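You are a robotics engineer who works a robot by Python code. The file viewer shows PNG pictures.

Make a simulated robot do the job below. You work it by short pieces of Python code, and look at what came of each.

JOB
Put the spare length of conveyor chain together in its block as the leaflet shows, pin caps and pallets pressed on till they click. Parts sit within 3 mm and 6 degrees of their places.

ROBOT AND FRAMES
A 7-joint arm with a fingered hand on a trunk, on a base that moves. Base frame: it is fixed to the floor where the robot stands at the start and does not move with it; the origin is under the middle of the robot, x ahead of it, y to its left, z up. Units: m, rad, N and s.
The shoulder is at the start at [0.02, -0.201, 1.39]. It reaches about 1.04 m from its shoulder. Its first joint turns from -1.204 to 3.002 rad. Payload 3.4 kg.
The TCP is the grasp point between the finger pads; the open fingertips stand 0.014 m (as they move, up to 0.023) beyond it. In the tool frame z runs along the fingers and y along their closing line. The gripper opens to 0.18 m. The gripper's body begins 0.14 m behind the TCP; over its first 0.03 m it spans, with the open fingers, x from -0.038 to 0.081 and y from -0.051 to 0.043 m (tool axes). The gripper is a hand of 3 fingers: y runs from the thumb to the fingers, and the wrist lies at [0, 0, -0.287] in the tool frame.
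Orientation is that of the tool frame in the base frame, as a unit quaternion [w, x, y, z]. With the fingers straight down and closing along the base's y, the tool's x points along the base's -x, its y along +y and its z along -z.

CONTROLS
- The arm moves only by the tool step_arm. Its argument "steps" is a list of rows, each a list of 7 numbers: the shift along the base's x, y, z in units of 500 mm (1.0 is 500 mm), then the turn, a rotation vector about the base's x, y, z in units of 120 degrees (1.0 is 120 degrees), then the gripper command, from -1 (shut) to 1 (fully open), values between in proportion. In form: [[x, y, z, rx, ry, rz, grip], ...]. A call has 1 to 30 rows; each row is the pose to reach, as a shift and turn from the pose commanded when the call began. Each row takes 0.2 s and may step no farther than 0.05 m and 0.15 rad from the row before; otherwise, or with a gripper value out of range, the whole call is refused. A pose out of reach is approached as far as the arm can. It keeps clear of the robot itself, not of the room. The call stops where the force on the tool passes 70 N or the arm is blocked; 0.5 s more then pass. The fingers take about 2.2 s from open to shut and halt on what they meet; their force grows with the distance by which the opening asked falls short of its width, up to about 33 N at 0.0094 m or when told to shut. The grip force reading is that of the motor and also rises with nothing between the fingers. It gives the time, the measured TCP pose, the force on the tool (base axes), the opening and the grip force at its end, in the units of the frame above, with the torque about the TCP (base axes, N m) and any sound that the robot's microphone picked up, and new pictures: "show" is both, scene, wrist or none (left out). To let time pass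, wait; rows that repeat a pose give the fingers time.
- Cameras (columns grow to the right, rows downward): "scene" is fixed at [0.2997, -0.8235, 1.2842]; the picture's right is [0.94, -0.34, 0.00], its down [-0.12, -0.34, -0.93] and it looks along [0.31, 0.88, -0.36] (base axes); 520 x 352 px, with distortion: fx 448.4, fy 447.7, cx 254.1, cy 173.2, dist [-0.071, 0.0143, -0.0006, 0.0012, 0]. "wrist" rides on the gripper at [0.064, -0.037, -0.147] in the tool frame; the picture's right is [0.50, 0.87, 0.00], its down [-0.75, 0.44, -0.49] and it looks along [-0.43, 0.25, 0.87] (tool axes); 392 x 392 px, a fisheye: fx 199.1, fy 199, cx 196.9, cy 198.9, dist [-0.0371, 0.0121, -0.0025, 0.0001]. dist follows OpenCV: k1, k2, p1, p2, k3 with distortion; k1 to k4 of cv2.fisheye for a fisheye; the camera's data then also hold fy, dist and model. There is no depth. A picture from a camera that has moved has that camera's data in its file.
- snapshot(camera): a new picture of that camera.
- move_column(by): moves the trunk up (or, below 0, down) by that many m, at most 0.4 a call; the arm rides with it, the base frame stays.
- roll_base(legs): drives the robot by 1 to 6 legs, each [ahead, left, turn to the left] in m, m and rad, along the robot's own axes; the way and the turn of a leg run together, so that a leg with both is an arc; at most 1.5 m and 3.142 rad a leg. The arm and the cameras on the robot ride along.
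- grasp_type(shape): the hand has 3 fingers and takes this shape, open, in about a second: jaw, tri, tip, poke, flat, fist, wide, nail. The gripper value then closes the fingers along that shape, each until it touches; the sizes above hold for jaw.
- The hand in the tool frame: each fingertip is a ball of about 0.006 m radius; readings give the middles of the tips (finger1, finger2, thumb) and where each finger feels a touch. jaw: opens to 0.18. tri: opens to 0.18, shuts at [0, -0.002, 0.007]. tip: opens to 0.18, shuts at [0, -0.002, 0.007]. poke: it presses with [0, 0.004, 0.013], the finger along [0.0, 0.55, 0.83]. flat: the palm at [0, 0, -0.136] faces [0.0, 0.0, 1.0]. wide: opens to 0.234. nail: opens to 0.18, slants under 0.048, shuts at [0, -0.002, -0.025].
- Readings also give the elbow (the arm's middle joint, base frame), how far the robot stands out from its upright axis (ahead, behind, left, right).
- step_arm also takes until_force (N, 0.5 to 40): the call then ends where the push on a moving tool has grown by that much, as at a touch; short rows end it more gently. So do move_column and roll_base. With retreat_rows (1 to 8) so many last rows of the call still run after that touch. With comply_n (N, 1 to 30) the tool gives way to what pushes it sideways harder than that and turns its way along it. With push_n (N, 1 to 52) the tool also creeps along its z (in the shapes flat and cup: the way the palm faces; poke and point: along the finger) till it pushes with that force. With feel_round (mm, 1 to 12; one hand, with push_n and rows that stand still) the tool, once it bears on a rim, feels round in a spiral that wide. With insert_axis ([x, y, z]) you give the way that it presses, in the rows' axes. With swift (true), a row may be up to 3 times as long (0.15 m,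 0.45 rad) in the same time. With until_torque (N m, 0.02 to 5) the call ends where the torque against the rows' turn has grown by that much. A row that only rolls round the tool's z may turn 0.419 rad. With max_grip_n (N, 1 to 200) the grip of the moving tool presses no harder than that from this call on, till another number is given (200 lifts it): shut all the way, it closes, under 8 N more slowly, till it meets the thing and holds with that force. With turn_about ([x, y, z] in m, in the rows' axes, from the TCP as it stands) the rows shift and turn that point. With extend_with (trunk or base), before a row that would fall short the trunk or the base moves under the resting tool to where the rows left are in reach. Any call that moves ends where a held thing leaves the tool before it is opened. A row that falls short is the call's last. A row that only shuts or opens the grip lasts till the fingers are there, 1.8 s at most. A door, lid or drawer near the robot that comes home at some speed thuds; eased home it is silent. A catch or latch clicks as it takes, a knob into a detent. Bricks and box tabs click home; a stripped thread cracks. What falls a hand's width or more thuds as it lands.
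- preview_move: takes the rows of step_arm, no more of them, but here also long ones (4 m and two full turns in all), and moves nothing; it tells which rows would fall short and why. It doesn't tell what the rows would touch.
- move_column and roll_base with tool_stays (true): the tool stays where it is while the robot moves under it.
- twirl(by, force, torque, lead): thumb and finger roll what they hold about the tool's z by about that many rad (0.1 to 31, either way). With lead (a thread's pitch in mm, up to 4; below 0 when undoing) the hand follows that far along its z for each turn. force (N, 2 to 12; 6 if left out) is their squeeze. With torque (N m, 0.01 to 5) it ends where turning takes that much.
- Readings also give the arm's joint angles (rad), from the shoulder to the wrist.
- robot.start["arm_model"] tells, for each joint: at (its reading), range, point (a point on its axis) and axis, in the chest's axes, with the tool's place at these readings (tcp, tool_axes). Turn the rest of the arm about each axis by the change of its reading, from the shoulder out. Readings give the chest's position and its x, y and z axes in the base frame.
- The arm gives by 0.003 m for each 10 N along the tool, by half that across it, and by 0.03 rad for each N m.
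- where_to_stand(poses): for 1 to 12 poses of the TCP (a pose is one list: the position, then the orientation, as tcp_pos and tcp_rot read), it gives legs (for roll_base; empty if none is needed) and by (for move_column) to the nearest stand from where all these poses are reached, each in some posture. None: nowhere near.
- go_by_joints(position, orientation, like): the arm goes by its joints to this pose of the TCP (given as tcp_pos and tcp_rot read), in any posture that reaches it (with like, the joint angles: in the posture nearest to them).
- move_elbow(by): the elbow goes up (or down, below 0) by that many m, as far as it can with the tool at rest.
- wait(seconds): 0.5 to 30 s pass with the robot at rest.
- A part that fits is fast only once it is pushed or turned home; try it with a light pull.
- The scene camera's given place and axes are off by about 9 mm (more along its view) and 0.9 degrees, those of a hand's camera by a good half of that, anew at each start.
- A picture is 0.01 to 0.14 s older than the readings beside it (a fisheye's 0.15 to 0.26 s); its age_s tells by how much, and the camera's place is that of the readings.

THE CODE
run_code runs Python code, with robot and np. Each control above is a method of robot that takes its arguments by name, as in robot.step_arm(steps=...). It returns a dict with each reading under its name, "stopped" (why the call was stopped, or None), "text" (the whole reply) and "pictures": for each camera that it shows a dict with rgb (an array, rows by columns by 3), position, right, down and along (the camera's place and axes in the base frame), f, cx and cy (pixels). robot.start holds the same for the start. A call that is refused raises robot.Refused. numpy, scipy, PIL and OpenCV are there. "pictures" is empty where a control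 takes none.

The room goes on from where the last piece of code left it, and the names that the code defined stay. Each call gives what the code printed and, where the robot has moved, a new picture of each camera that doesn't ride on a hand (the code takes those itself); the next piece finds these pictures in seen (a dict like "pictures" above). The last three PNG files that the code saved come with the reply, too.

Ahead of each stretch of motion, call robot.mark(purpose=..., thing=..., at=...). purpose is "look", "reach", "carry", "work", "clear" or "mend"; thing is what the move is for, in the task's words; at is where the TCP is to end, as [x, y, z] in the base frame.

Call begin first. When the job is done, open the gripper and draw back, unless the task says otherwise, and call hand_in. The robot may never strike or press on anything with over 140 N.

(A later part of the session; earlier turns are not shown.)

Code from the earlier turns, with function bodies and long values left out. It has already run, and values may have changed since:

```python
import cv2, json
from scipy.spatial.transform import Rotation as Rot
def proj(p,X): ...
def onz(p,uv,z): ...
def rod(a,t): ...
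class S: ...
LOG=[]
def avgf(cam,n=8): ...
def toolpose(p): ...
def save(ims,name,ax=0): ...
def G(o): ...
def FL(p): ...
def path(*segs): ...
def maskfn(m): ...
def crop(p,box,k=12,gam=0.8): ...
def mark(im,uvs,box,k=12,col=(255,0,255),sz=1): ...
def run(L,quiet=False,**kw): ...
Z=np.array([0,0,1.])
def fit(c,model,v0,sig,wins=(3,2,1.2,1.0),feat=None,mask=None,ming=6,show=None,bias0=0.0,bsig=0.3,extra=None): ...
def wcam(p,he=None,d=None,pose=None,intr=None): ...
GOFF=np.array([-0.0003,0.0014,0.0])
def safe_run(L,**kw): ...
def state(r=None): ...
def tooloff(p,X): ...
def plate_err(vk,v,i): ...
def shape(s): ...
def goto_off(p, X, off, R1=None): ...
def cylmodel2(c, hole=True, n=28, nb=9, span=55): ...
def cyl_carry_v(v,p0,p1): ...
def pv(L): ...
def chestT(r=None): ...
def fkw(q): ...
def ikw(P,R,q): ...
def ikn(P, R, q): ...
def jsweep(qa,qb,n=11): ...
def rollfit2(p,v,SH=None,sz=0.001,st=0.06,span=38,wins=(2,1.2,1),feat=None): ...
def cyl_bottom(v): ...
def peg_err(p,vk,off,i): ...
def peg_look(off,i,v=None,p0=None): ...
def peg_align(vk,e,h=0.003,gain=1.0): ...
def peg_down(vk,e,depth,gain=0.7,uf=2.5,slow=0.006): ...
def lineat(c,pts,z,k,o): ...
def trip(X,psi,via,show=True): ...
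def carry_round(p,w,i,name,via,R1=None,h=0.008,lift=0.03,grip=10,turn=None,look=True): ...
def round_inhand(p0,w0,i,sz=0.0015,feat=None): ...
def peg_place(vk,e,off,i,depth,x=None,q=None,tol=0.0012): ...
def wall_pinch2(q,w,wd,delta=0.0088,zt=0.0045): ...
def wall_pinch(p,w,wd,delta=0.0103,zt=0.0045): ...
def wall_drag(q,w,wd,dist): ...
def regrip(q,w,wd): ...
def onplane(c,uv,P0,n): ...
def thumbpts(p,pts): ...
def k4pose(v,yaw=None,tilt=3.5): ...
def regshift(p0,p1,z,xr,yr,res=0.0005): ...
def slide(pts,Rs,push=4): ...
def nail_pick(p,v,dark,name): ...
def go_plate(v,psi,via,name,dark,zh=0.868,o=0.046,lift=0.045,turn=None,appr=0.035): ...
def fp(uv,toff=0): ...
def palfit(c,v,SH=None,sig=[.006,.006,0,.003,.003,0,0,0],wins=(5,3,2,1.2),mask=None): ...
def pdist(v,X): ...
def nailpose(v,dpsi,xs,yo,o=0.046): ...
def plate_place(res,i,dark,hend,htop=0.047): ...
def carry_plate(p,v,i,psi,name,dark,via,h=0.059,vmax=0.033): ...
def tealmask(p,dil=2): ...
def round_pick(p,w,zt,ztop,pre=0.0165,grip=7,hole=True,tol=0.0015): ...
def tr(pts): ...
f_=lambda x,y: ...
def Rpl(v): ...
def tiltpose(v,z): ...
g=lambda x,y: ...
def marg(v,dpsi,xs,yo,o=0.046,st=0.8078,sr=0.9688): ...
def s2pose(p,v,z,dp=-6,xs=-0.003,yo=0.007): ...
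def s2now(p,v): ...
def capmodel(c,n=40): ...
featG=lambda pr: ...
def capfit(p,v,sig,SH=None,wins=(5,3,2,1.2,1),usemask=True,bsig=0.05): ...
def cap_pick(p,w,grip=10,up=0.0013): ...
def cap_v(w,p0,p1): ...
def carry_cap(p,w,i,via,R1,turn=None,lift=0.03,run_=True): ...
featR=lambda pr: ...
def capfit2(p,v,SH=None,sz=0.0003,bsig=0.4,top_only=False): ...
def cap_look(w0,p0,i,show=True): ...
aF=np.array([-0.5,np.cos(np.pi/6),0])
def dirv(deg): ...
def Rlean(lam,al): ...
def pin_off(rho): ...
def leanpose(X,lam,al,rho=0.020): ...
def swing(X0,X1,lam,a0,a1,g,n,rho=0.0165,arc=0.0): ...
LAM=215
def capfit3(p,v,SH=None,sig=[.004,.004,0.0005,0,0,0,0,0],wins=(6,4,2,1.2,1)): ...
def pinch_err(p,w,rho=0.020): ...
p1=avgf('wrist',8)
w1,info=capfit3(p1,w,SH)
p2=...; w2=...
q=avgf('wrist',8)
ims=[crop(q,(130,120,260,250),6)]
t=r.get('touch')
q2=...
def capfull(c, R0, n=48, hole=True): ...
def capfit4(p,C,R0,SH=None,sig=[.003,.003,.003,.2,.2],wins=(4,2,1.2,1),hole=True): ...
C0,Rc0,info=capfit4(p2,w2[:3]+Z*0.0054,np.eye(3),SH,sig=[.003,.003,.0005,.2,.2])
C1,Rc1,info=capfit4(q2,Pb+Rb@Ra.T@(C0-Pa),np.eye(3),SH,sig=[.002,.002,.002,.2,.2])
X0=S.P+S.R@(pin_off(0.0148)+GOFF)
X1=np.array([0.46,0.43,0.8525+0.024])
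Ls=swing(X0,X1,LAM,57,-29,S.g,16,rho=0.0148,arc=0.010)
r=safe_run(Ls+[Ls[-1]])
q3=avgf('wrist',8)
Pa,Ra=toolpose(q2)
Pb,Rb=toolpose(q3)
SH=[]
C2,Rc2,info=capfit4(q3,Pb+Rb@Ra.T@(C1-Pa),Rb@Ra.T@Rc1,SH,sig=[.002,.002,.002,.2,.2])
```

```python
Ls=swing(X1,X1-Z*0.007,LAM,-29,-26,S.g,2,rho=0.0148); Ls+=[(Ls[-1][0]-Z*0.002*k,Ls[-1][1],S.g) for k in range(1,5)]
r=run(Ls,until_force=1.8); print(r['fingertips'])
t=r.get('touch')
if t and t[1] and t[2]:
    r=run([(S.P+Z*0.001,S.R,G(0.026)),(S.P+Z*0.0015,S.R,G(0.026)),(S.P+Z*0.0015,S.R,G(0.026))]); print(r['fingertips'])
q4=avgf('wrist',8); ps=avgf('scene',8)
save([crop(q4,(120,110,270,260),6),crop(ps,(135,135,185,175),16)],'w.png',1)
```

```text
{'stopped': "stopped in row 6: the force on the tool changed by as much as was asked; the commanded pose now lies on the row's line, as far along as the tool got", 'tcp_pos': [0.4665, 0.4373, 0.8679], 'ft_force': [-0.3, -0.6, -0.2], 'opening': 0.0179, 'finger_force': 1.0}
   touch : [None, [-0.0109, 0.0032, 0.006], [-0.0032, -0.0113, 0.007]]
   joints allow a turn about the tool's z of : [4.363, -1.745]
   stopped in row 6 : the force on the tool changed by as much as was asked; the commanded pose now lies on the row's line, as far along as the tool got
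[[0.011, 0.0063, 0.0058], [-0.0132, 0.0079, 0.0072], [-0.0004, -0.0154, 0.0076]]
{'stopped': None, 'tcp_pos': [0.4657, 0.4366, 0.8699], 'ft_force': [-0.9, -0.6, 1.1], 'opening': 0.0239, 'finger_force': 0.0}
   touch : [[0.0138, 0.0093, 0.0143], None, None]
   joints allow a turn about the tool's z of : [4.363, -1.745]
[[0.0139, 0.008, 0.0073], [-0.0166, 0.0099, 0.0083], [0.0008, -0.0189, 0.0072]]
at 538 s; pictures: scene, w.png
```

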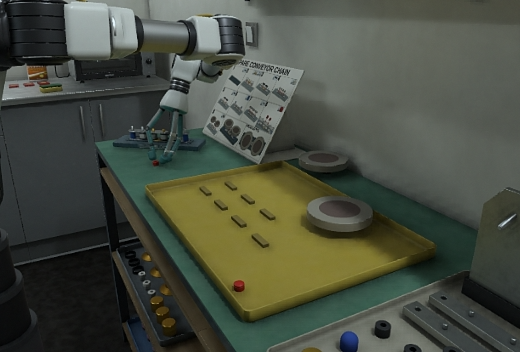

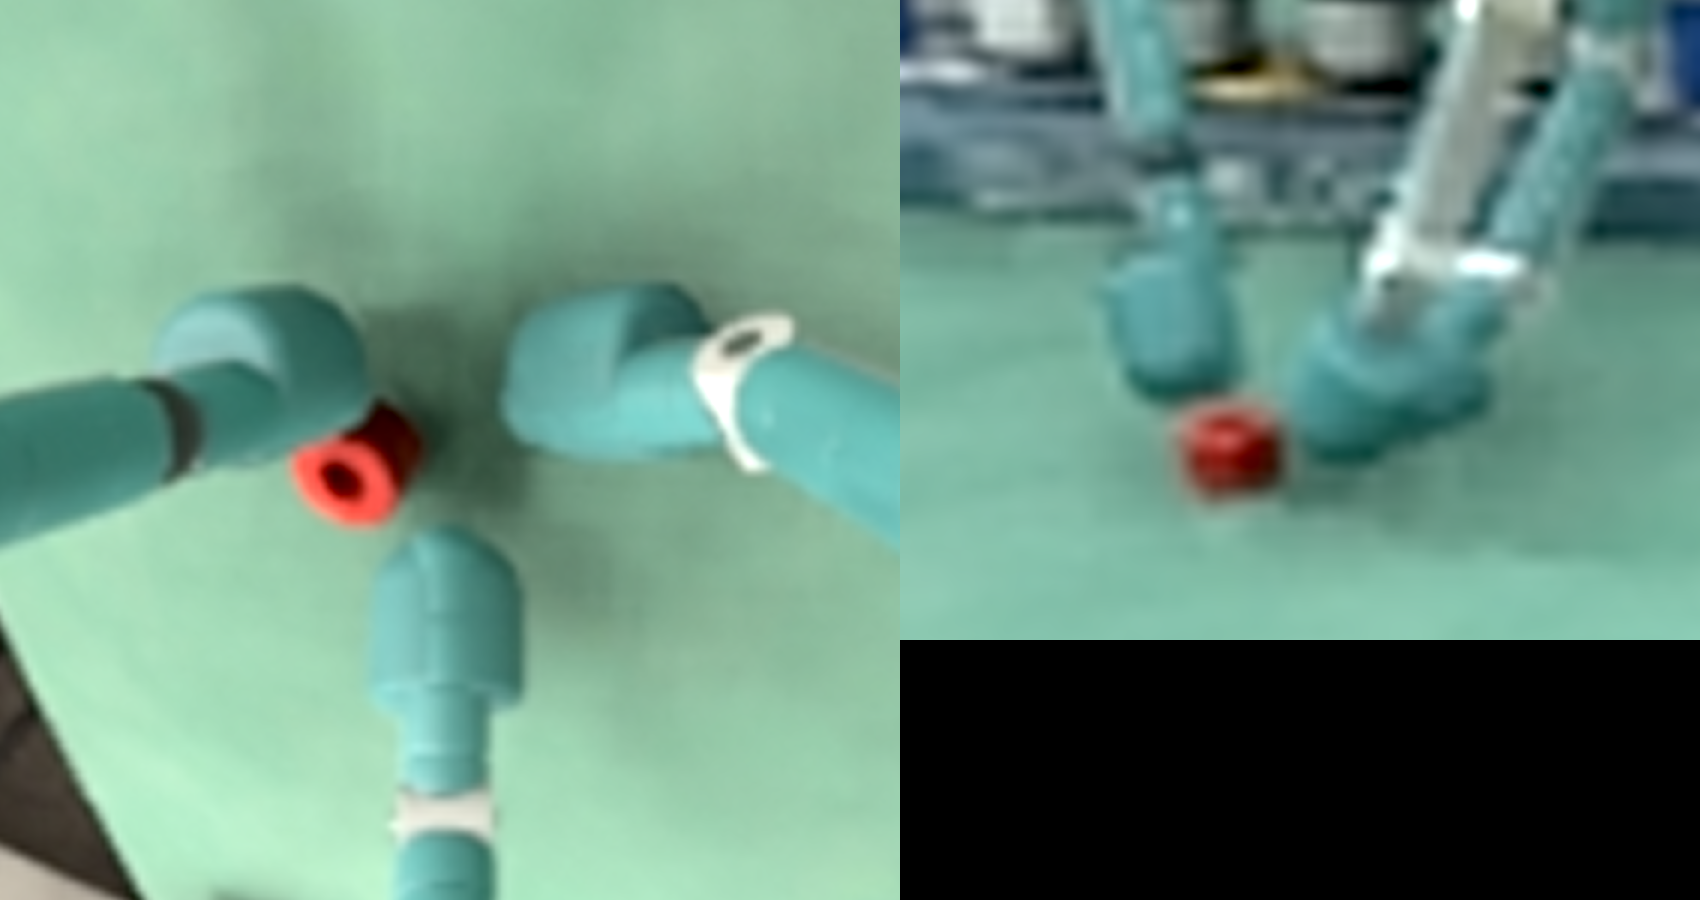

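```python
SH=[]; X=onz(wcam(q4),np.array([120+343/6-.5,110+483/6-.5]),0.8633)
C3,Rc3,info=capfit4(q4,np.r_[X[:2],0.8579],np.eye(3),SH,sig=[.003,.003,.0005,.1,.1]); print(C3.round(4),Rc3[:,2].round(3),info)
P,R=toolpose(q4); Cp=P+R@(np.array([-0.0072,-0.0051,0.006])+GOFF); d=C3-Cp; print('from held place: along axis, fwd, up',np.array([d@(R@aF),d@dirv(LAM+180),d[2]]).round(4))
save(SH+[crop(q2,(165,165,210,210),12),crop(p2,(160,165,205,210),12)],'f.png',1)
print(LOG[-1]); print(LOG[-2])
```

```text
[0.4458 0.4179 0.8575] [ 0.01  -0.017  1.   ] {'n': 54, 'N': 64, 'med': 0.13, 'inl': 0.98, 'bias': 0.02}
from held place: along axis, fwd, up [ 0.0023 -0.0155 -0.0119]
time: 538.0
tcp_pos: [0.4657, 0.4366, 0.8699]
tcp_rot: [0.008, 0.822, 0.523, -0.226]
ft_force: [-0.9, -0.6, 1.1]
ft_torque: [0.04, 0.04, 0.02]
opening: 0.0239
finger_force: 0.0
shape: jaw
fingertips: [[0.0139, 0.008, 0.0073], [-0.0166, 0.0099, 0.0083], [0.0008, -0.0189, 0.0072]]
touch: [[0.0138, 0.0093, 0.0143], -, -]
joint angles: [1.491, 0.873, -1.799, 1.248, -1.189, 1.543, -1.25]
elbow: [0.5794, 0.1606, 1.2186]
joints allow a turn about the tool's z of: [4.363, -1.745]
trunk travel left (down, up): [-0.364, 0.179]
robot x, y, heading: [0.0201, 0.089, 1.131]
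stands out: [0.677, 0.277, 0.26, 0.556]
chest position: [0.0297, 0.1015, 1.2575]
chest axes: [[0.4203, 0.9068, -0.0323], [-0.9072, 0.4207, 0.005], [0.0181, 0.0272, 0.9995]]
time: 536.8
tcp_pos: [0.4665, 0.4373, 0.8679]
tcp_rot: [0.008, 0.822, 0.523, -0.226]
ft_force: [-0.3, -0.6, -0.2]
ft_torque: [0.0, 0.01, 0.0]
opening: 0.0179
finger_force: 1.0
shape: jaw
fingertips: [[0.011, 0.0063, 0.0058], [-0.0132, 0.0079, 0.0072], [-0.0004, -0.0154, 0.0076]]
touch: [-, [-0.0109, 0.0032, 0.006], [-0.0032, -0.0113, 0.007]]
joint angles: [1.489, 0.869, -1.799, 1.241, -1.189, 1.541, -1.255]
elbow: [0.5701, 0.1665, 1.22]
joints allow a turn about the tool's z of: [4.363, -1.745]
trunk travel left (down, up): [-0.364, 0.179]
robot x, y, heading: [0.0201, 0.089, 1.131]
stands out: [0.678, 0.277, 0.26, 0.555]
chest position: [0.0298, 0.1015, 1.2575]
chest axes: [[0.4203, 0.9068, -0.0325], [-0.9072, 0.4207, 0.005], [0.0182, 0.0273, 0.9995]]
stopped in row 6: the force on the tool changed by as much as was asked; the commanded pose now lies on the row's line, as far along as the tool got
at 538 s; pictures: f.png
```

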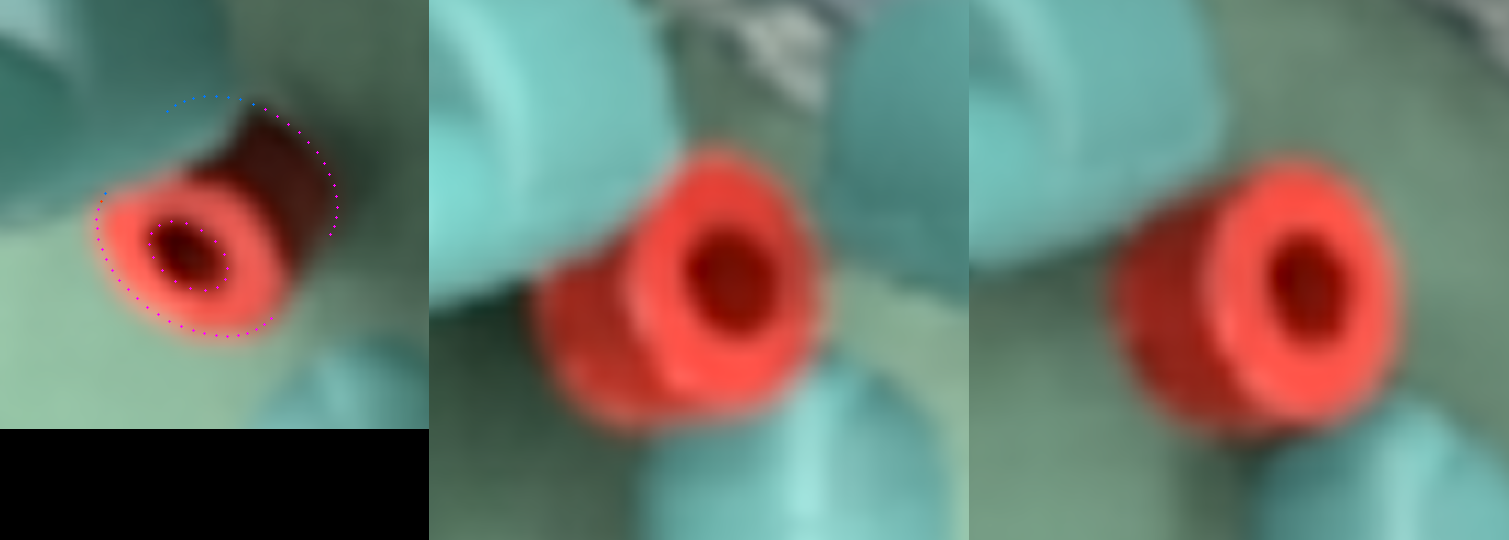

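```python
wc=np.r_[C3[:2],0.8525,0.009,0.0108,0.0003,0,0]
X0=S.P+S.R@(pin_off(0.020)+GOFF); AL=59
robot.mark(purpose='mend',thing='pin cap',at=leanpose(wc[:3]+Z*0.007,LAM,AL)[0].round(3).tolist())
L=[(S.P+Z*0.004,S.R,G(0.028))]+swing(X0+Z*0.006,wc[:3]+Z*0.021,LAM,-26,AL,G(0.028),16,rho=0.020,arc=0.005)
r=safe_run(L+[L[-1]]); state()
def pinch_down(w,zt=0.0065):
    global p1,w1,p2,w2
    p1=avgf('wrist',8); SH=[]; w1,info=capfit3(p1,w,SH); d,e=pinch_err(p1,w1); print(w1.round(4),info,e.round(1),S.last.get('touch'))
    if np.linalg.norm(e[:2])>5: save(SH+[crop(p1,(130,120,260,250),6)],'w.png',1); return
    dz=d[2]+zt; d[2]=0
    r=run(path((S.P+d*0.85-Z*0.001,S.R,None,1),(S.P+d*0.85+Z*(dz+0.003),S.R,None,3),(S.P+d*0.85+Z*(dz-0.004),S.R,None,4)),until_force=2)
    p2=avgf('wrist',8); w2,info=capfit3(p2,w1,SH); d,e=pinch_err(p2,w2); print(w2.round(4),info,e.round(1),r['fingertips'])
    save(SH+[crop(p2,(130,120,260,250),6)],'w.png',1)
if r is not None and not r['stopped']: pinch_down(wc)
```

```text
{'stopped': None, 'tcp_pos': [0.4434, 0.4204, 0.8846], 'ft_force': [-0.4, 0.0, 0.9], 'opening': 0.0269, 'finger_force': 0.1}
   joints allow a turn about the tool's z of : [2.793, -3.665]
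t 541.9 elbow [0.543, 0.2238, 1.2166] q [1.534, 0.684, -2.119, 2.358, -2.806, 1.925, 0.206] tips [[0.0182, 0.0112, 0.0075], [-0.0181, 0.011, 0.0076], [0.0007, -0.0199, 0.0065]]
[0.4491 0.4198 0.8526 0.009  0.0108 0.0003 0.     0.    ] {'n': 39, 'N': 48, 'med': 0.05, 'inl': 1.0, 'bias': 0.01} [  0.6   3.4 -22. ] None
{'stopped': "stopped in row 8: the force on the tool changed by as much as was asked; the commanded pose now lies on the row's line, as far along as the tool got", 'tcp_pos': [0.4472, 0.4208, 0.8699], 'ft_force': [0.3, 0.3, 2.9], 'opening': 0.0265, 'finger_force': 0.0}
   touch : [None, [-0.0284, 0.0123, 0.0071], [-0.0037, -0.0207, 0.0134]]
   joints allow a turn about the tool's z of : [2.793, -3.665]
   stopped in row 8 : the force on the tool changed by as much as was asked; the commanded pose now lies on the row's line, as far along as the tool got
[0.4473 0.42   0.8525 0.009  0.0108 0.0003 0.     0.    ] {'n': 41, 'N': 48, 'med': 0.07, 'inl': 1.0, 'bias': -0.05} [-1.7  0.1 -6. ] [[0.0182, 0.0112, 0.0075], [-0.0162, 0.0099, 0.0062], [0.0007, -0.0199, 0.0065]]
at 544 s; pictures: scene, w.png
```

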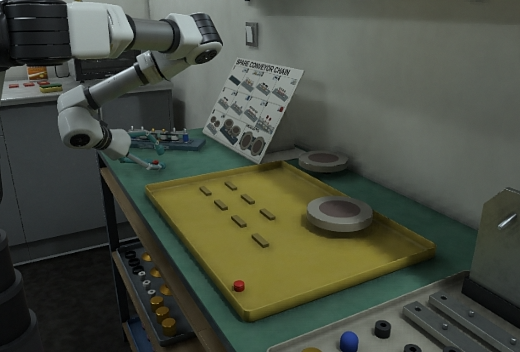

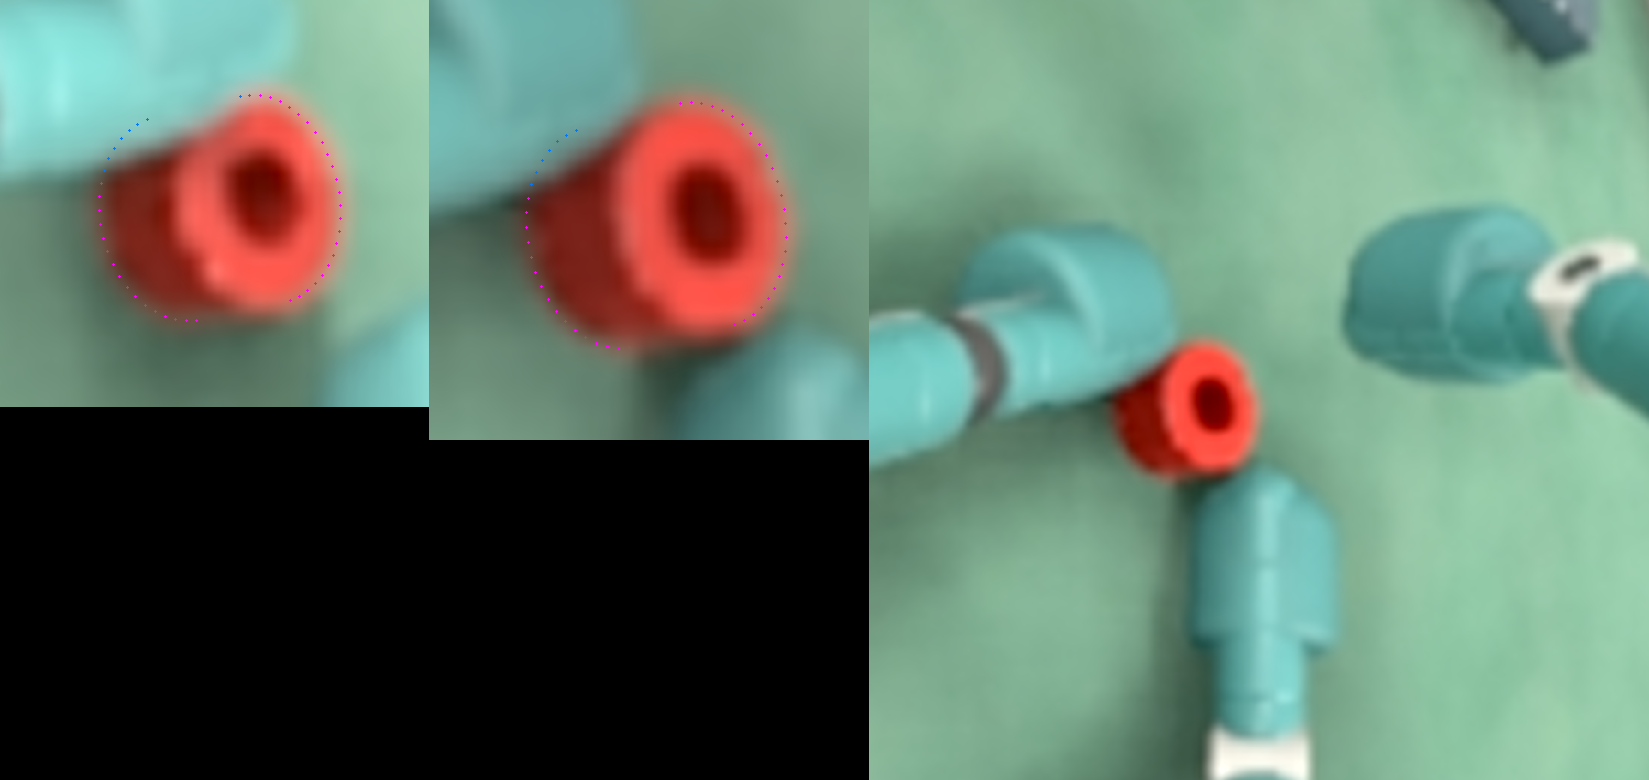

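```python
a_=S.R@aF; a_[2]=0
P1=S.P+Z*0.0008-a_*0.0008
r=run([(P1,S.R,S.g),(P1,S.R,G(0.012)),(P1,S.R,G(0.012))],max_grip_n=4); print(r['fingertips'])
q=avgf('wrist',8); ims=[crop(q,(130,120,260,250),6)]
t=r.get('touch')
if t and t[1] and t[2] and r['finger_force']>1.2:
    r=run(path((S.P+Z*0.010,S.R,None,2),(S.P+Z*0.010,S.R,None,1))); print(r['fingertips'])
    q2=avgf('wrist',8); ims.append(crop(q2,(130,120,260,250),6)); SH=[]
    Pb,Rb=toolpose(q2)
    C1,Rc1,info=capfit4(q2,Pb+Rb@(np.array([-0.0072,-0.005,0.006])+GOFF),np.eye(3),SH,sig=[.002,.002,.002,.2,.2]); print(C1.round(4),'fwd tilt',np.degrees(np.arcsin(Rc1[:,2]@dirv(LAM+180))).round(1),info,tooloff(q2,C1).round(4)); save(SH,'f.png',1)
save(ims,'w.png',1)
```

```text
{'stopped': None, 'tcp_pos': [0.4463, 0.4203, 0.871], 'ft_force': [0.4, 0.7, -0.1], 'opening': 0.0169, 'finger_force': 4.2}
   mean force : [0.13, 0.3, 0.24]
   touch : [None, [-0.0097, 0.0044, 0.0069], [-0.0018, -0.0096, 0.007]]
   joints allow a turn about the tool's z of : [2.793, -3.665]
[[0.006, 0.0033, 0.0041], [-0.0119, 0.0091, 0.0074], [-0.0002, -0.0135, 0.0068]]
{'stopped': None, 'tcp_pos': [0.4462, 0.4212, 0.8802], 'ft_force': [0.1, 0.0, -0.4], 'opening': 0.0151, 'finger_force': 4.0}
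   touch : [None, [-0.0104, 0.0053, 0.007], [-0.0022, -0.0096, 0.0073]]
   joints allow a turn about the tool's z of : [2.793, -3.665]
[[0.0052, 0.0034, 0.004], [-0.0119, 0.0091, 0.0074], [0.001, -0.0124, 0.0068]]
[0.4487 0.4179 0.8723] fwd tilt 1.5 {'n': 41, 'N': 64, 'med': 0.07, 'inl': 0.98, 'bias': -0.23} [-0.008  -0.0034  0.0066]
at 546 s; pictures: scene, f.png, w.png
```

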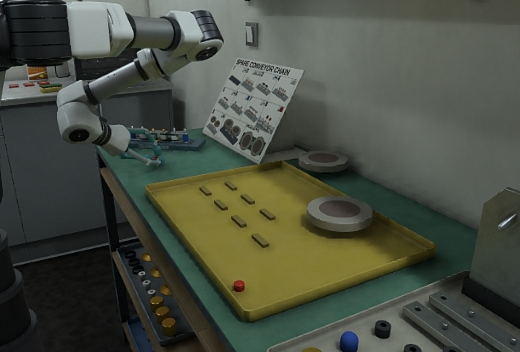

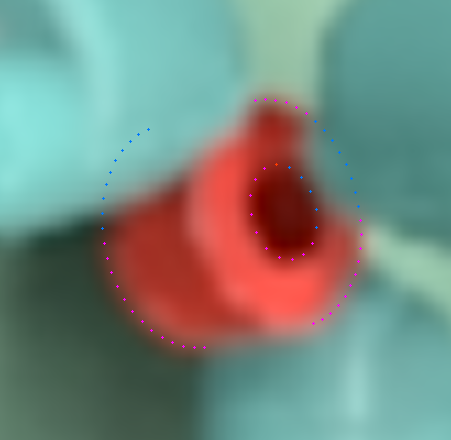

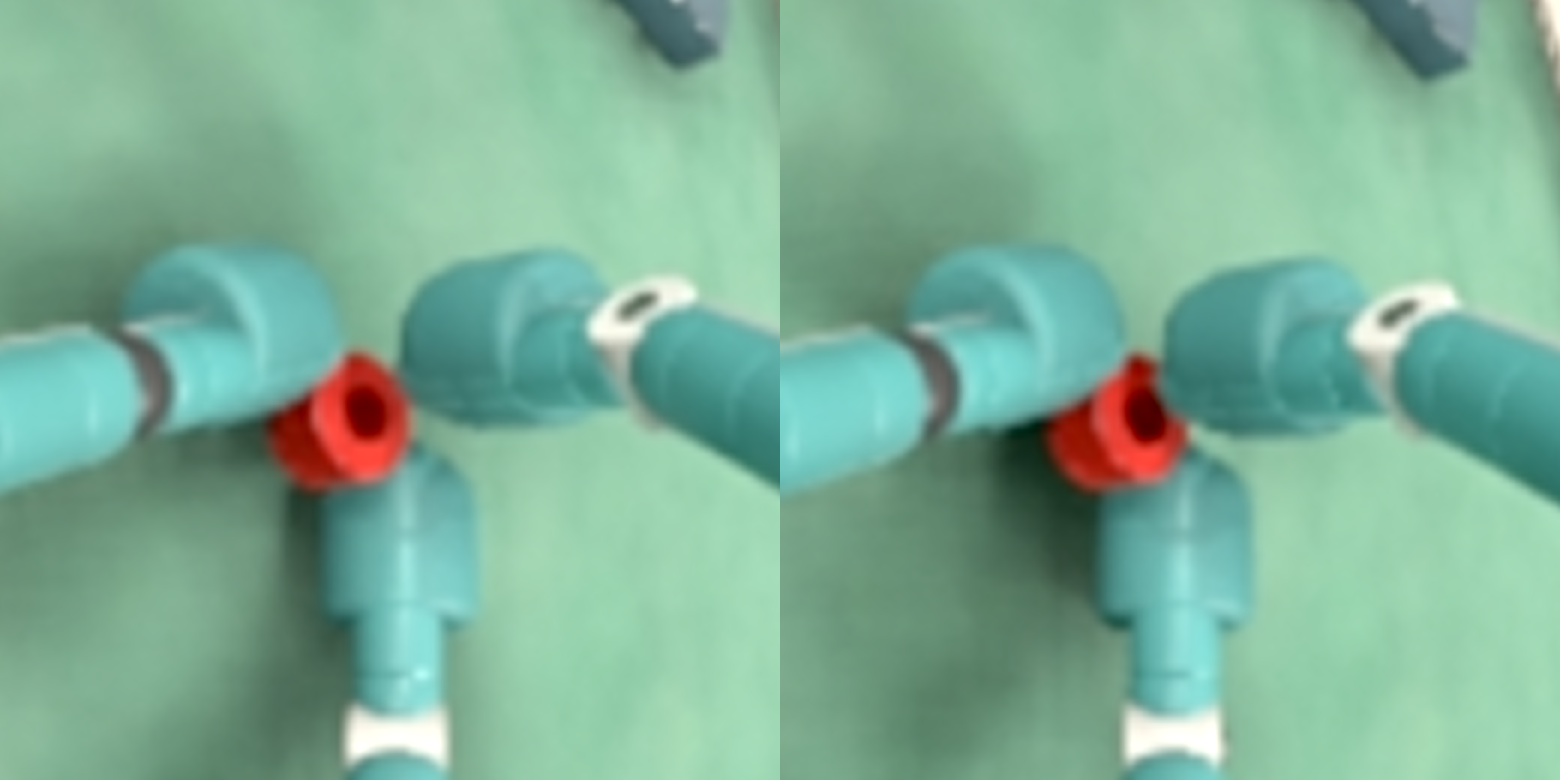

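```python
X0=S.P+S.R@(pin_off(0.0172)+GOFF); X1=np.r_[X0[:2],0.8525+0.015]
Ls=swing(X0,X1,LAM,AL,-21,S.g,15,rho=0.0172,arc=0.003)
r=safe_run(Ls+[Ls[-1]]); print(r['fingertips'])
t=r.get('touch')
if t and t[1] and t[2] and not r['stopped']:
    r=run(path((S.P-Z*0.012,S.R,None,8)),until_force=1.8); print(r['fingertips'])
q3=avgf('wrist',8); Pa,Ra=toolpose(q2); Pb,Rb=toolpose(q3); SH=[]
C2,Rc2,info=capfit4(q3,Pb+Rb@Ra.T@(C1-Pa),Rb@Ra.T@Rc1,SH,sig=[.001,.001,.001,.2,.2]); print(C2.round(4),Rc2[:,2].round(3),'angle from up',np.degrees(np.arccos(Rc2[2,2])).round(1),info,tooloff(q3,C2).round(4))
save(SH+[crop(q3,(130,120,260,250),6)],'w.png',1)
```

```text
{'stopped': None, 'tcp_pos': [0.4557, 0.4289, 0.8718], 'ft_force': [0.4, 0.2, 0.4], 'opening': 0.0151, 'finger_force': 4.1}
   touch : [None, [-0.011, 0.0039, 0.0074], [-0.002, -0.0098, 0.0072]]
   joints allow a turn about the tool's z of : [4.363, -1.745]
[[0.0052, 0.0034, 0.004], [-0.0132, 0.0069, 0.0076], [0.0002, -0.0137, 0.0073]]
{'stopped': "stopped in row 8: the force on the tool changed by as much as was asked; the commanded pose now lies on the row's line, as far along as the tool got", 'tcp_pos': [0.457, 0.4264, 0.8628], 'ft_force': [-0.8, -0.2, 1.3], 'opening': 0.0151, 'finger_force': 4.3}
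   touch : [None, [-0.0114, 0.0044, 0.0074], [-0.0023, -0.0087, 0.0069]]
   joints allow a turn about the tool's z of : [4.363, -1.745]
   stopped in row 8 : the force on the tool changed by as much as was asked; the commanded pose now lies on the row's line, as far along as the tool got
[[0.0052, 0.0034, 0.004], [-0.0139, 0.0083, 0.0077], [0.0001, -0.0133, 0.0068]]
[0.4496 0.4177 0.8612] [0.685 0.663 0.301] angle from up 72.5 {'n': 23, 'N': 64, 'med': 0.23, 'inl': 0.74, 'bias': -0.21} [-0.0086 -0.0031  0.0065]
at 552 s; pictures: scene, w.png
```

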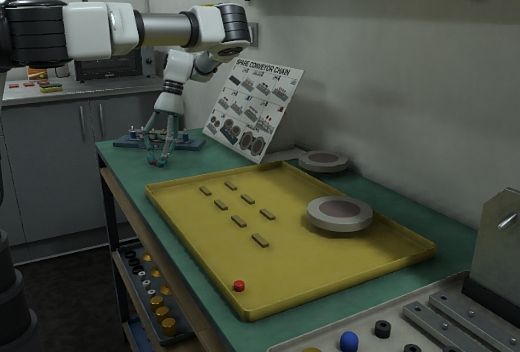

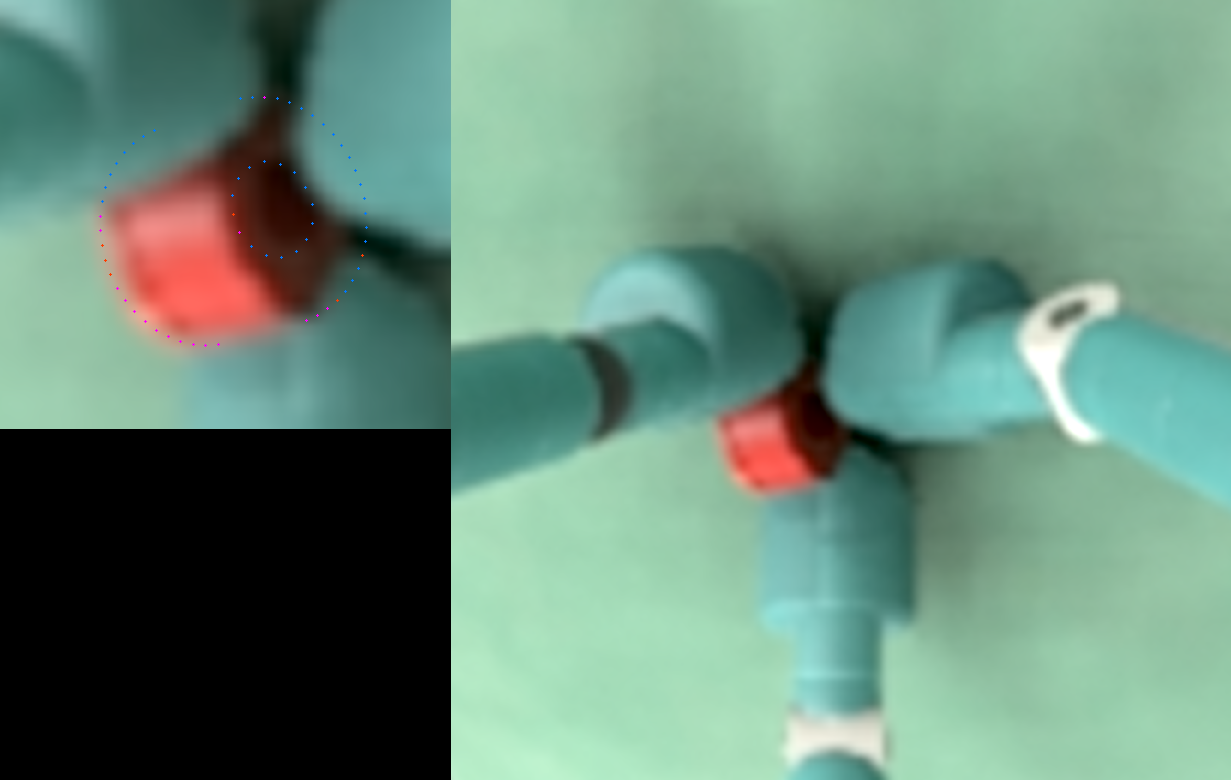

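```python
r=run([(S.P,S.R,G(0.019)),(S.P,S.R,G(0.023)),(S.P,S.R,G(0.027)),(S.P,S.R,G(0.027))]); print(r['fingertips'])
q4=avgf('wrist',8); ps=avgf('scene',8)
save([crop(q4,(120,110,270,260),6),crop(ps,(135,135,185,175),16)],'w.png',1)
```

```text
{'stopped': None, 'tcp_pos': [0.4549, 0.4275, 0.8675], 'ft_force': [-2.1, -2.1, 8.3], 'opening': 0.0272, 'finger_force': 0.0}
   mean force : [-0.44, -0.25, 2.31]
   touch : [[0.0122, 0.0079, 0.0126], None, None]
   joints allow a turn about the tool's z of : [4.363, -1.745]
[[0.0128, 0.0076, 0.0044], [-0.0183, 0.0105, 0.0074], [-0.0001, -0.0199, 0.0068]]
at 554 s; pictures: scene, w.png
```

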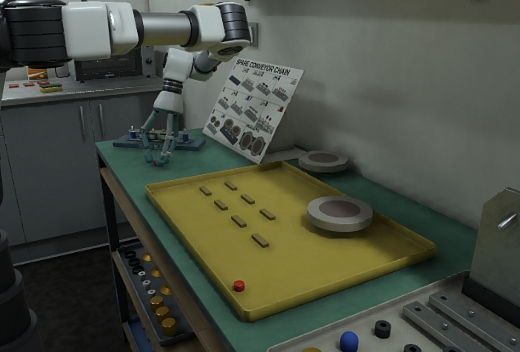

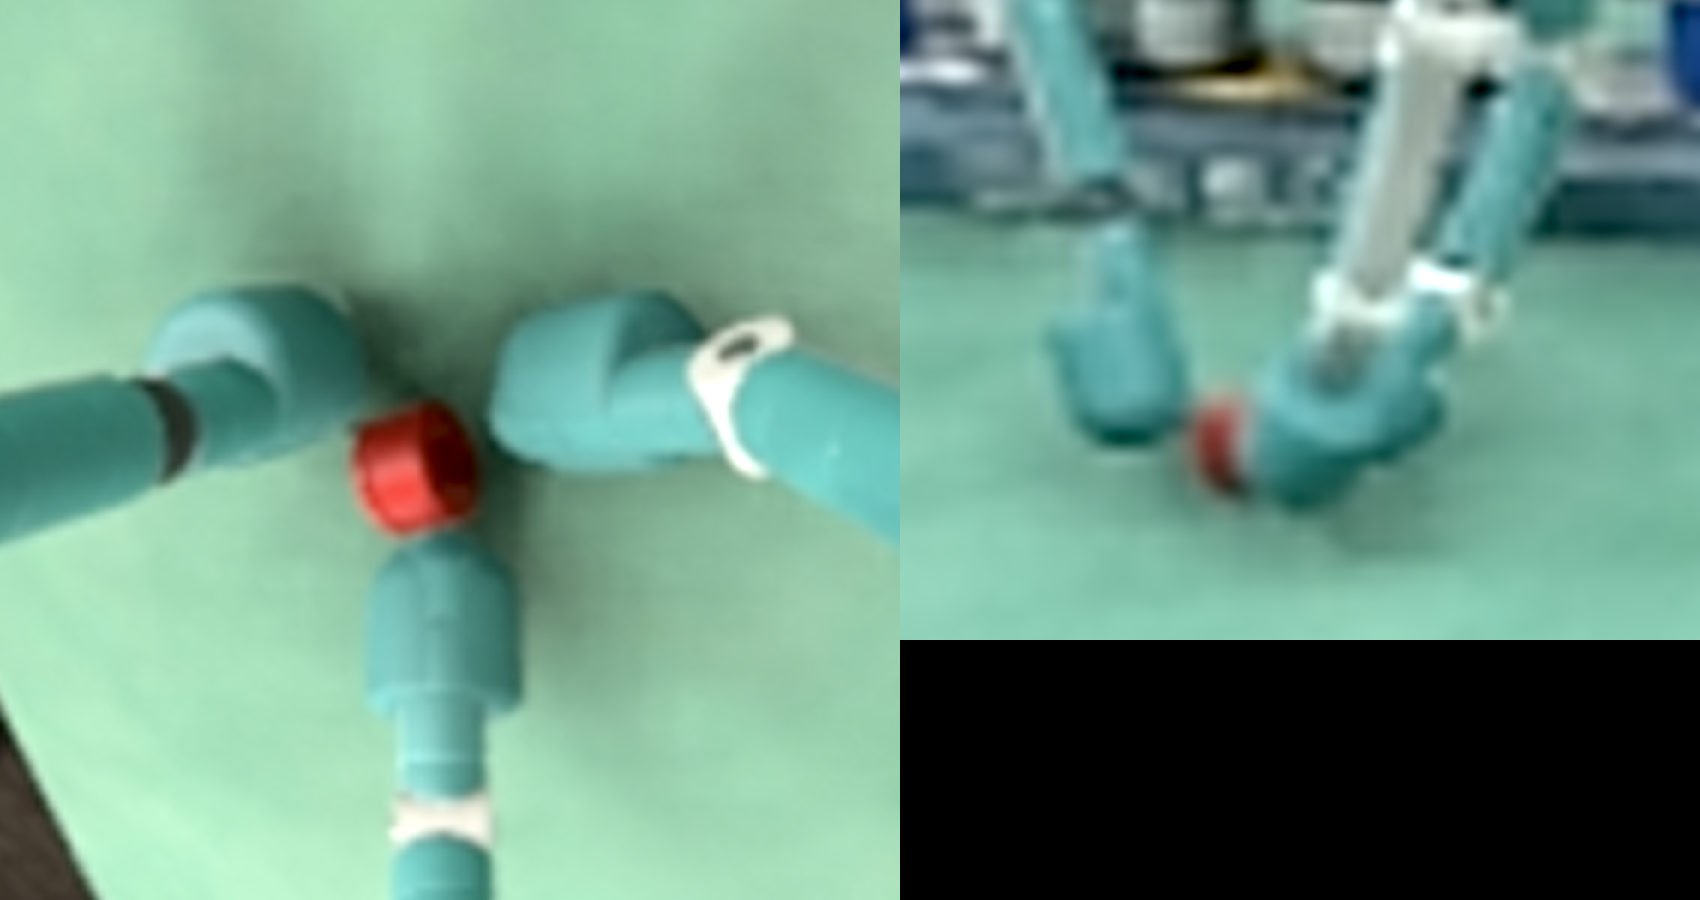

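```python
Rw=np.c_[np.cross(Z,dirv(LAM+180)),Z,dirv(LAM+180)]; SH=[]
P,R=toolpose(q4); C0=P+R@(np.array([-0.0086,-0.0031,0.010])+GOFF); C0[2]=0.8615
Cw,Rw,info=capfit4(q4,C0,Rw,SH,sig=[.003,.003,.0005,.0001,.2],hole=False); print(Cw.round(4),Rw[:,2].round(3),np.degrees(np.arctan2(Rw[1,2],Rw[0,2])).round(1),info)
AL=52
X0=S.P+S.R@(pin_off(0.020)+GOFF)
robot.mark(purpose='mend',thing='pin cap',at=leanpose(Cw,LAM,AL)[0].round(3).tolist())
L=[(S.P+Z*0.005,S.R,G(0.027)),(S.P+Z*0.012,S.R,G(0.031))]+swing(X0+Z*0.014,Cw+Z*0.014,LAM,-21,AL,G(0.031),14,rho=0.0215,arc=0.002)
r=safe_run(L+[L[-1]])
p1=avgf('wrist',8); Cw1,Rw1,info=capfit4(p1,Cw,Rw,SH,sig=[.003,.003,.0005,.0001,.2],hole=False,wins=(6,4,2,1.2,1)); print(Cw1.round(4),np.degrees(np.arctan2(Rw1[1,2],Rw1[0,2])).round(1),info,pinch_err(p1,Cw1,0.0215)[1].round(1))
save(SH+[crop(p1,(130,120,260,250),6)],'w.png',1)
```

```text
[0.4491 0.4177 0.8615] [0.951 0.309 0.   ] 18.0 {'n': 17, 'N': 48, 'med': 0.29, 'inl': 0.59, 'bias': 0.01}
{'stopped': None, 'tcp_pos': [0.448, 0.4195, 0.8874], 'ft_force': [0.0, 0.3, -0.5], 'opening': 0.0312, 'finger_force': 0.0}
   joints allow a turn about the tool's z of : [3.142, -3.491]
[0.4495 0.4181 0.8615] 2.2 {'n': 25, 'N': 48, 'med': 0.4, 'inl': 0.56, 'bias': 0.07} [  0.4   0.7 -15.2]
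at 558 s; pictures: scene, w.png
```

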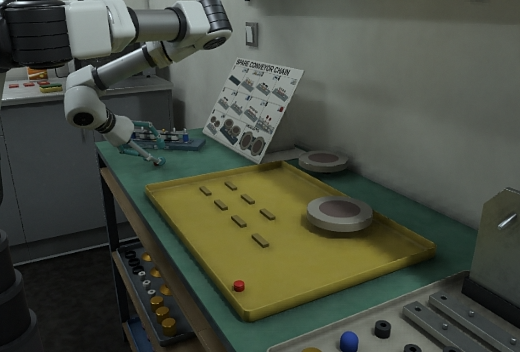

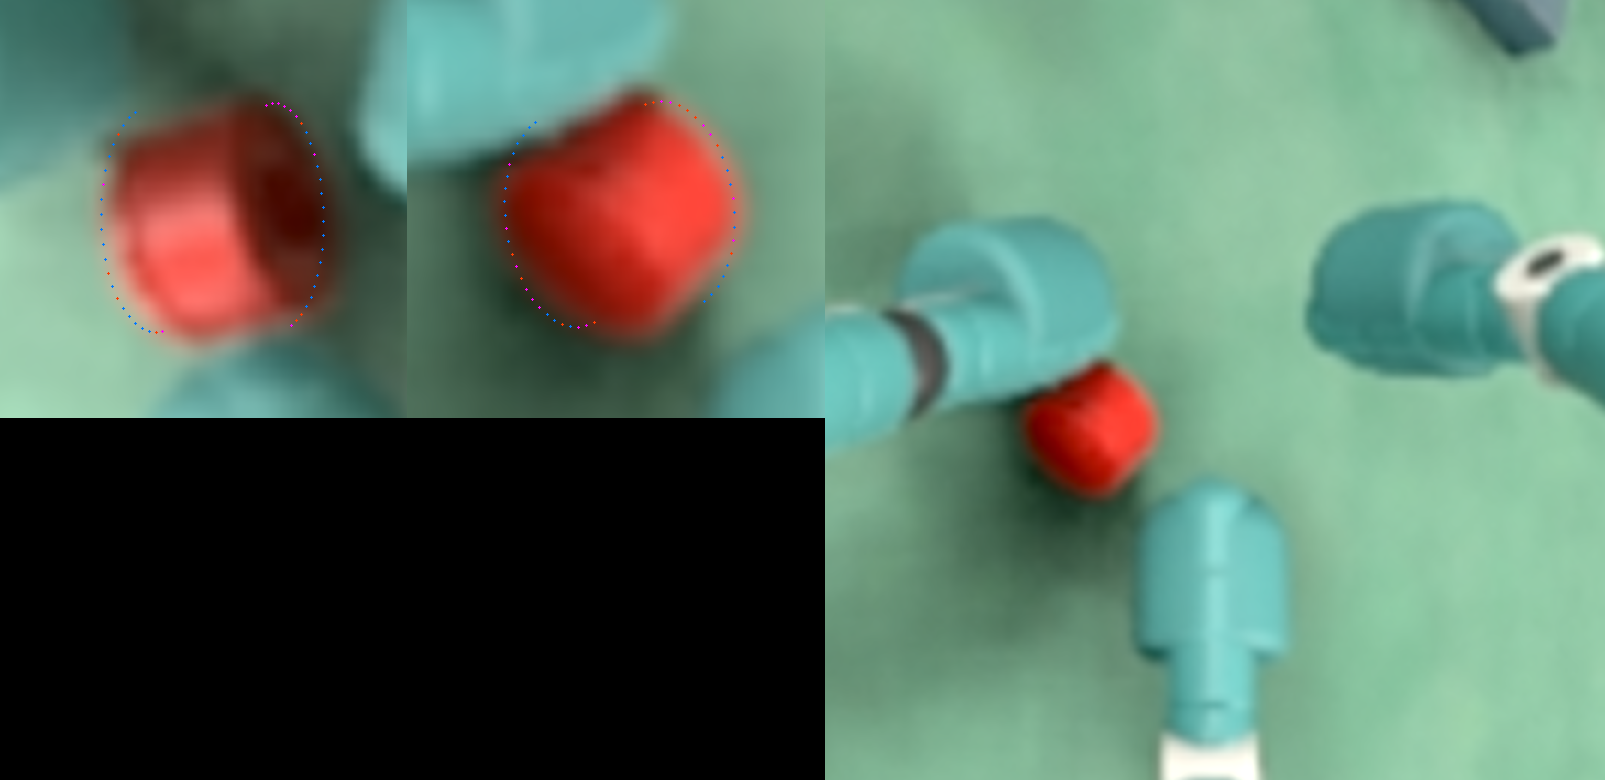

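```python
from scipy.optimize import minimize
def silfit(p,C,ax,free,SH=None,r=0.009,H=0.0108):
    # free: list of (kind, vector, scale)
    c=wcam(p); uv=proj(c,C).round().astype(int); lo=uv-20; k=4
    F=FL(p)[lo[1]:lo[1]+40,lo[0]:lo[0]+40]; red=(F[...,0]-F[...,1])/(F[...,0]+F[...,1]+6); T=np.clip((red+0.05)/0.3,0,1)
    tm=tealmask(p,0)[lo[1]:lo[1]+40,lo[0]:lo[0]+40]; tm=cv2.dilate(tm.astype(np.uint8),np.ones((3,3),np.uint8))>0; W=~tm
    a=np.arange(40)/40*2*np.pi
    def geom(x):
        Cc=np.array(C,float); A=np.array(ax,float)
        for (kind,vec,sc),t in zip(free,x):
            if kind=='t': Cc=Cc+np.array(vec)*t*sc
            else: A=rod(np.array(vec,float),t*sc)@A
        e1=np.cross(A,[0.3,0.2,0.93]); e1/=np.linalg.norm(e1); e2=np.cross(A,e1); U=np.outer(np.cos(a),e1)+np.outer(np.sin(a),e2)
        return Cc,A,np.r_[Cc+A*H/2+U*r,Cc-A*H/2+U*r]
    def rend(x):
        pts=(proj(c,geom(x)[2])-lo+0.5)*k-0.5; im=np.zeros((40*k,40*k),np.uint8); cv2.fillConvexPoly(im,cv2.convexHull((pts*16).round().astype(np.int32)),255,cv2.LINE_AA,4)
        return cv2.GaussianBlur(cv2.resize(im.astype(np.float32)/255,(40,40),interpolation=cv2.INTER_AREA),(0,0),0.6)
    cost=lambda x:(((rend(x)-T)*W)**2).sum()+0.1*np.sum(np.square(x))
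    rs=[minimize(cost,np.array(x0,float),method='Nelder-Mead',options=dict(initial_simplex=np.r_[[x0],np.array(x0)+np.eye(len(free))*0.7],xatol=0.02,fatol=0.01)) for x0 in ([0]*len(free),[0]*(len(free)-1)+[1.5],[0]*(len(free)-1)+[-1.5])]
    b=min(rs,key=lambda t:t.fun); Cc,A,X=geom(b.x)
    if SH is not None:
        im=crop(p,(*lo,*(lo+40)),11)
        for q_ in proj(c,X): mark(im,q_,lo,11,(255,255,0))
        SH.append(im)
    return Cc,A,round(b.fun,1)
FW=[('t',[1,0,0],0.002),('t',[0,1,0],0.002),('r',[0,0,1],0.2)]; SH=[]
for pp in (q4,p1):
    Cw1,A1,cst=silfit(pp,Cw,dirv(LAM+180),FW,SH); print(Cw1.round(4),np.degrees(np.arctan2(A1[1],A1[0])).round(1),cst)
print(pinch_err(p1,Cw1,0.0215)[1].round(1)); save(SH,'f.png',1)
```

```text
[0.4498 0.4174 0.8615] 26.3 5.6
[0.4497 0.4179 0.8615] 28.5 5.8
[  0.8   0.8 -15.2]
at 558 s; pictures: f.png
```

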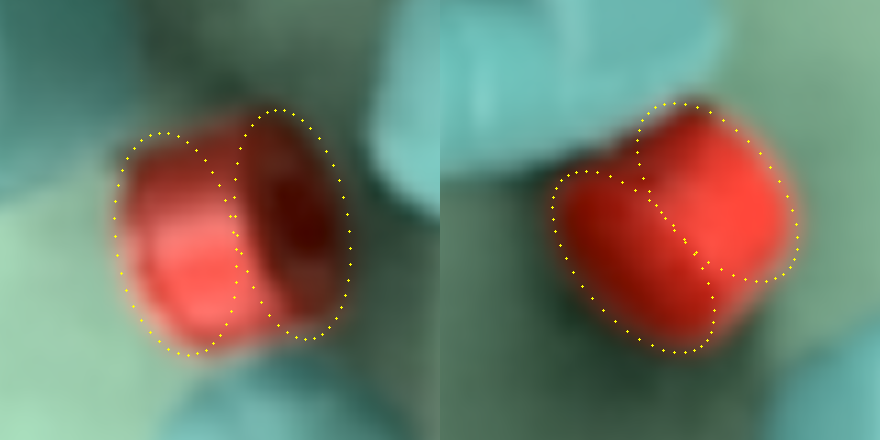

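```python
LAM=208
R1=Rlean(LAM,AL); P1=goto_off(p1,Cw1,pin_off(0.0178),R1)
r=run(path((P1+Z*0.010,R1,None,2),(P1+Z*0.0005,R1,G(0.029),3),(P1+Z*0.0005,R1,G(0.029),1)),until_force=2)
p2=avgf('wrist',8); SH=[]; Cw2,A2,cst=silfit(p2,Cw1,A1,FW,SH); d,e=pinch_err(p2,Cw2,0.0178); print(Cw2.round(4),np.degrees(np.arctan2(A2[1],A2[0])).round(1),cst,e.round(1))
ims=[crop(p2,(130,120,260,250),6)]
if not r['stopped'] and np.abs(e).max()<3:
    d=d*0.7 if np.linalg.norm(d)>0.0012 else d*0
    r=run([(S.P+d,S.R,S.g),(S.P+d,S.R,G(0.013)),(S.P+d,S.R,G(0.013))],max_grip_n=4); print(r['fingertips'])
    q=avgf('wrist',8); ims.append(crop(q,(130,120,260,250),6))
save(ims,'w.png',1)
```

```text
{'stopped': None, 'tcp_pos': [0.4481, 0.4183, 0.8715], 'ft_force': [-0.6, 0.6, -0.3], 'opening': 0.0301, 'finger_force': 0.0}
   joints allow a turn about the tool's z of : [3.142, -3.665]
[0.4482 0.4169 0.8615] 30.5 2.9 [-2.4 -0.7 -0.8]
{'stopped': None, 'tcp_pos': [0.4469, 0.4177, 0.8708], 'ft_force': [-0.6, 0.1, 1.1], 'opening': 0.016, 'finger_force': 3.1}
   mean force : [-0.1, 0.05, 0.1]
   touch : [[0.0022, 0.0019, 0.0078], [-0.0098, 0.004, 0.0074], [-0.0023, -0.0106, 0.0059]]
   joints allow a turn about the tool's z of : [3.142, -3.665]
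[[0.0072, 0.0039, 0.0046], [-0.011, 0.008, 0.0073], [-0.0001, -0.0156, 0.0072]]
at 561 s; pictures: scene, w.png
```

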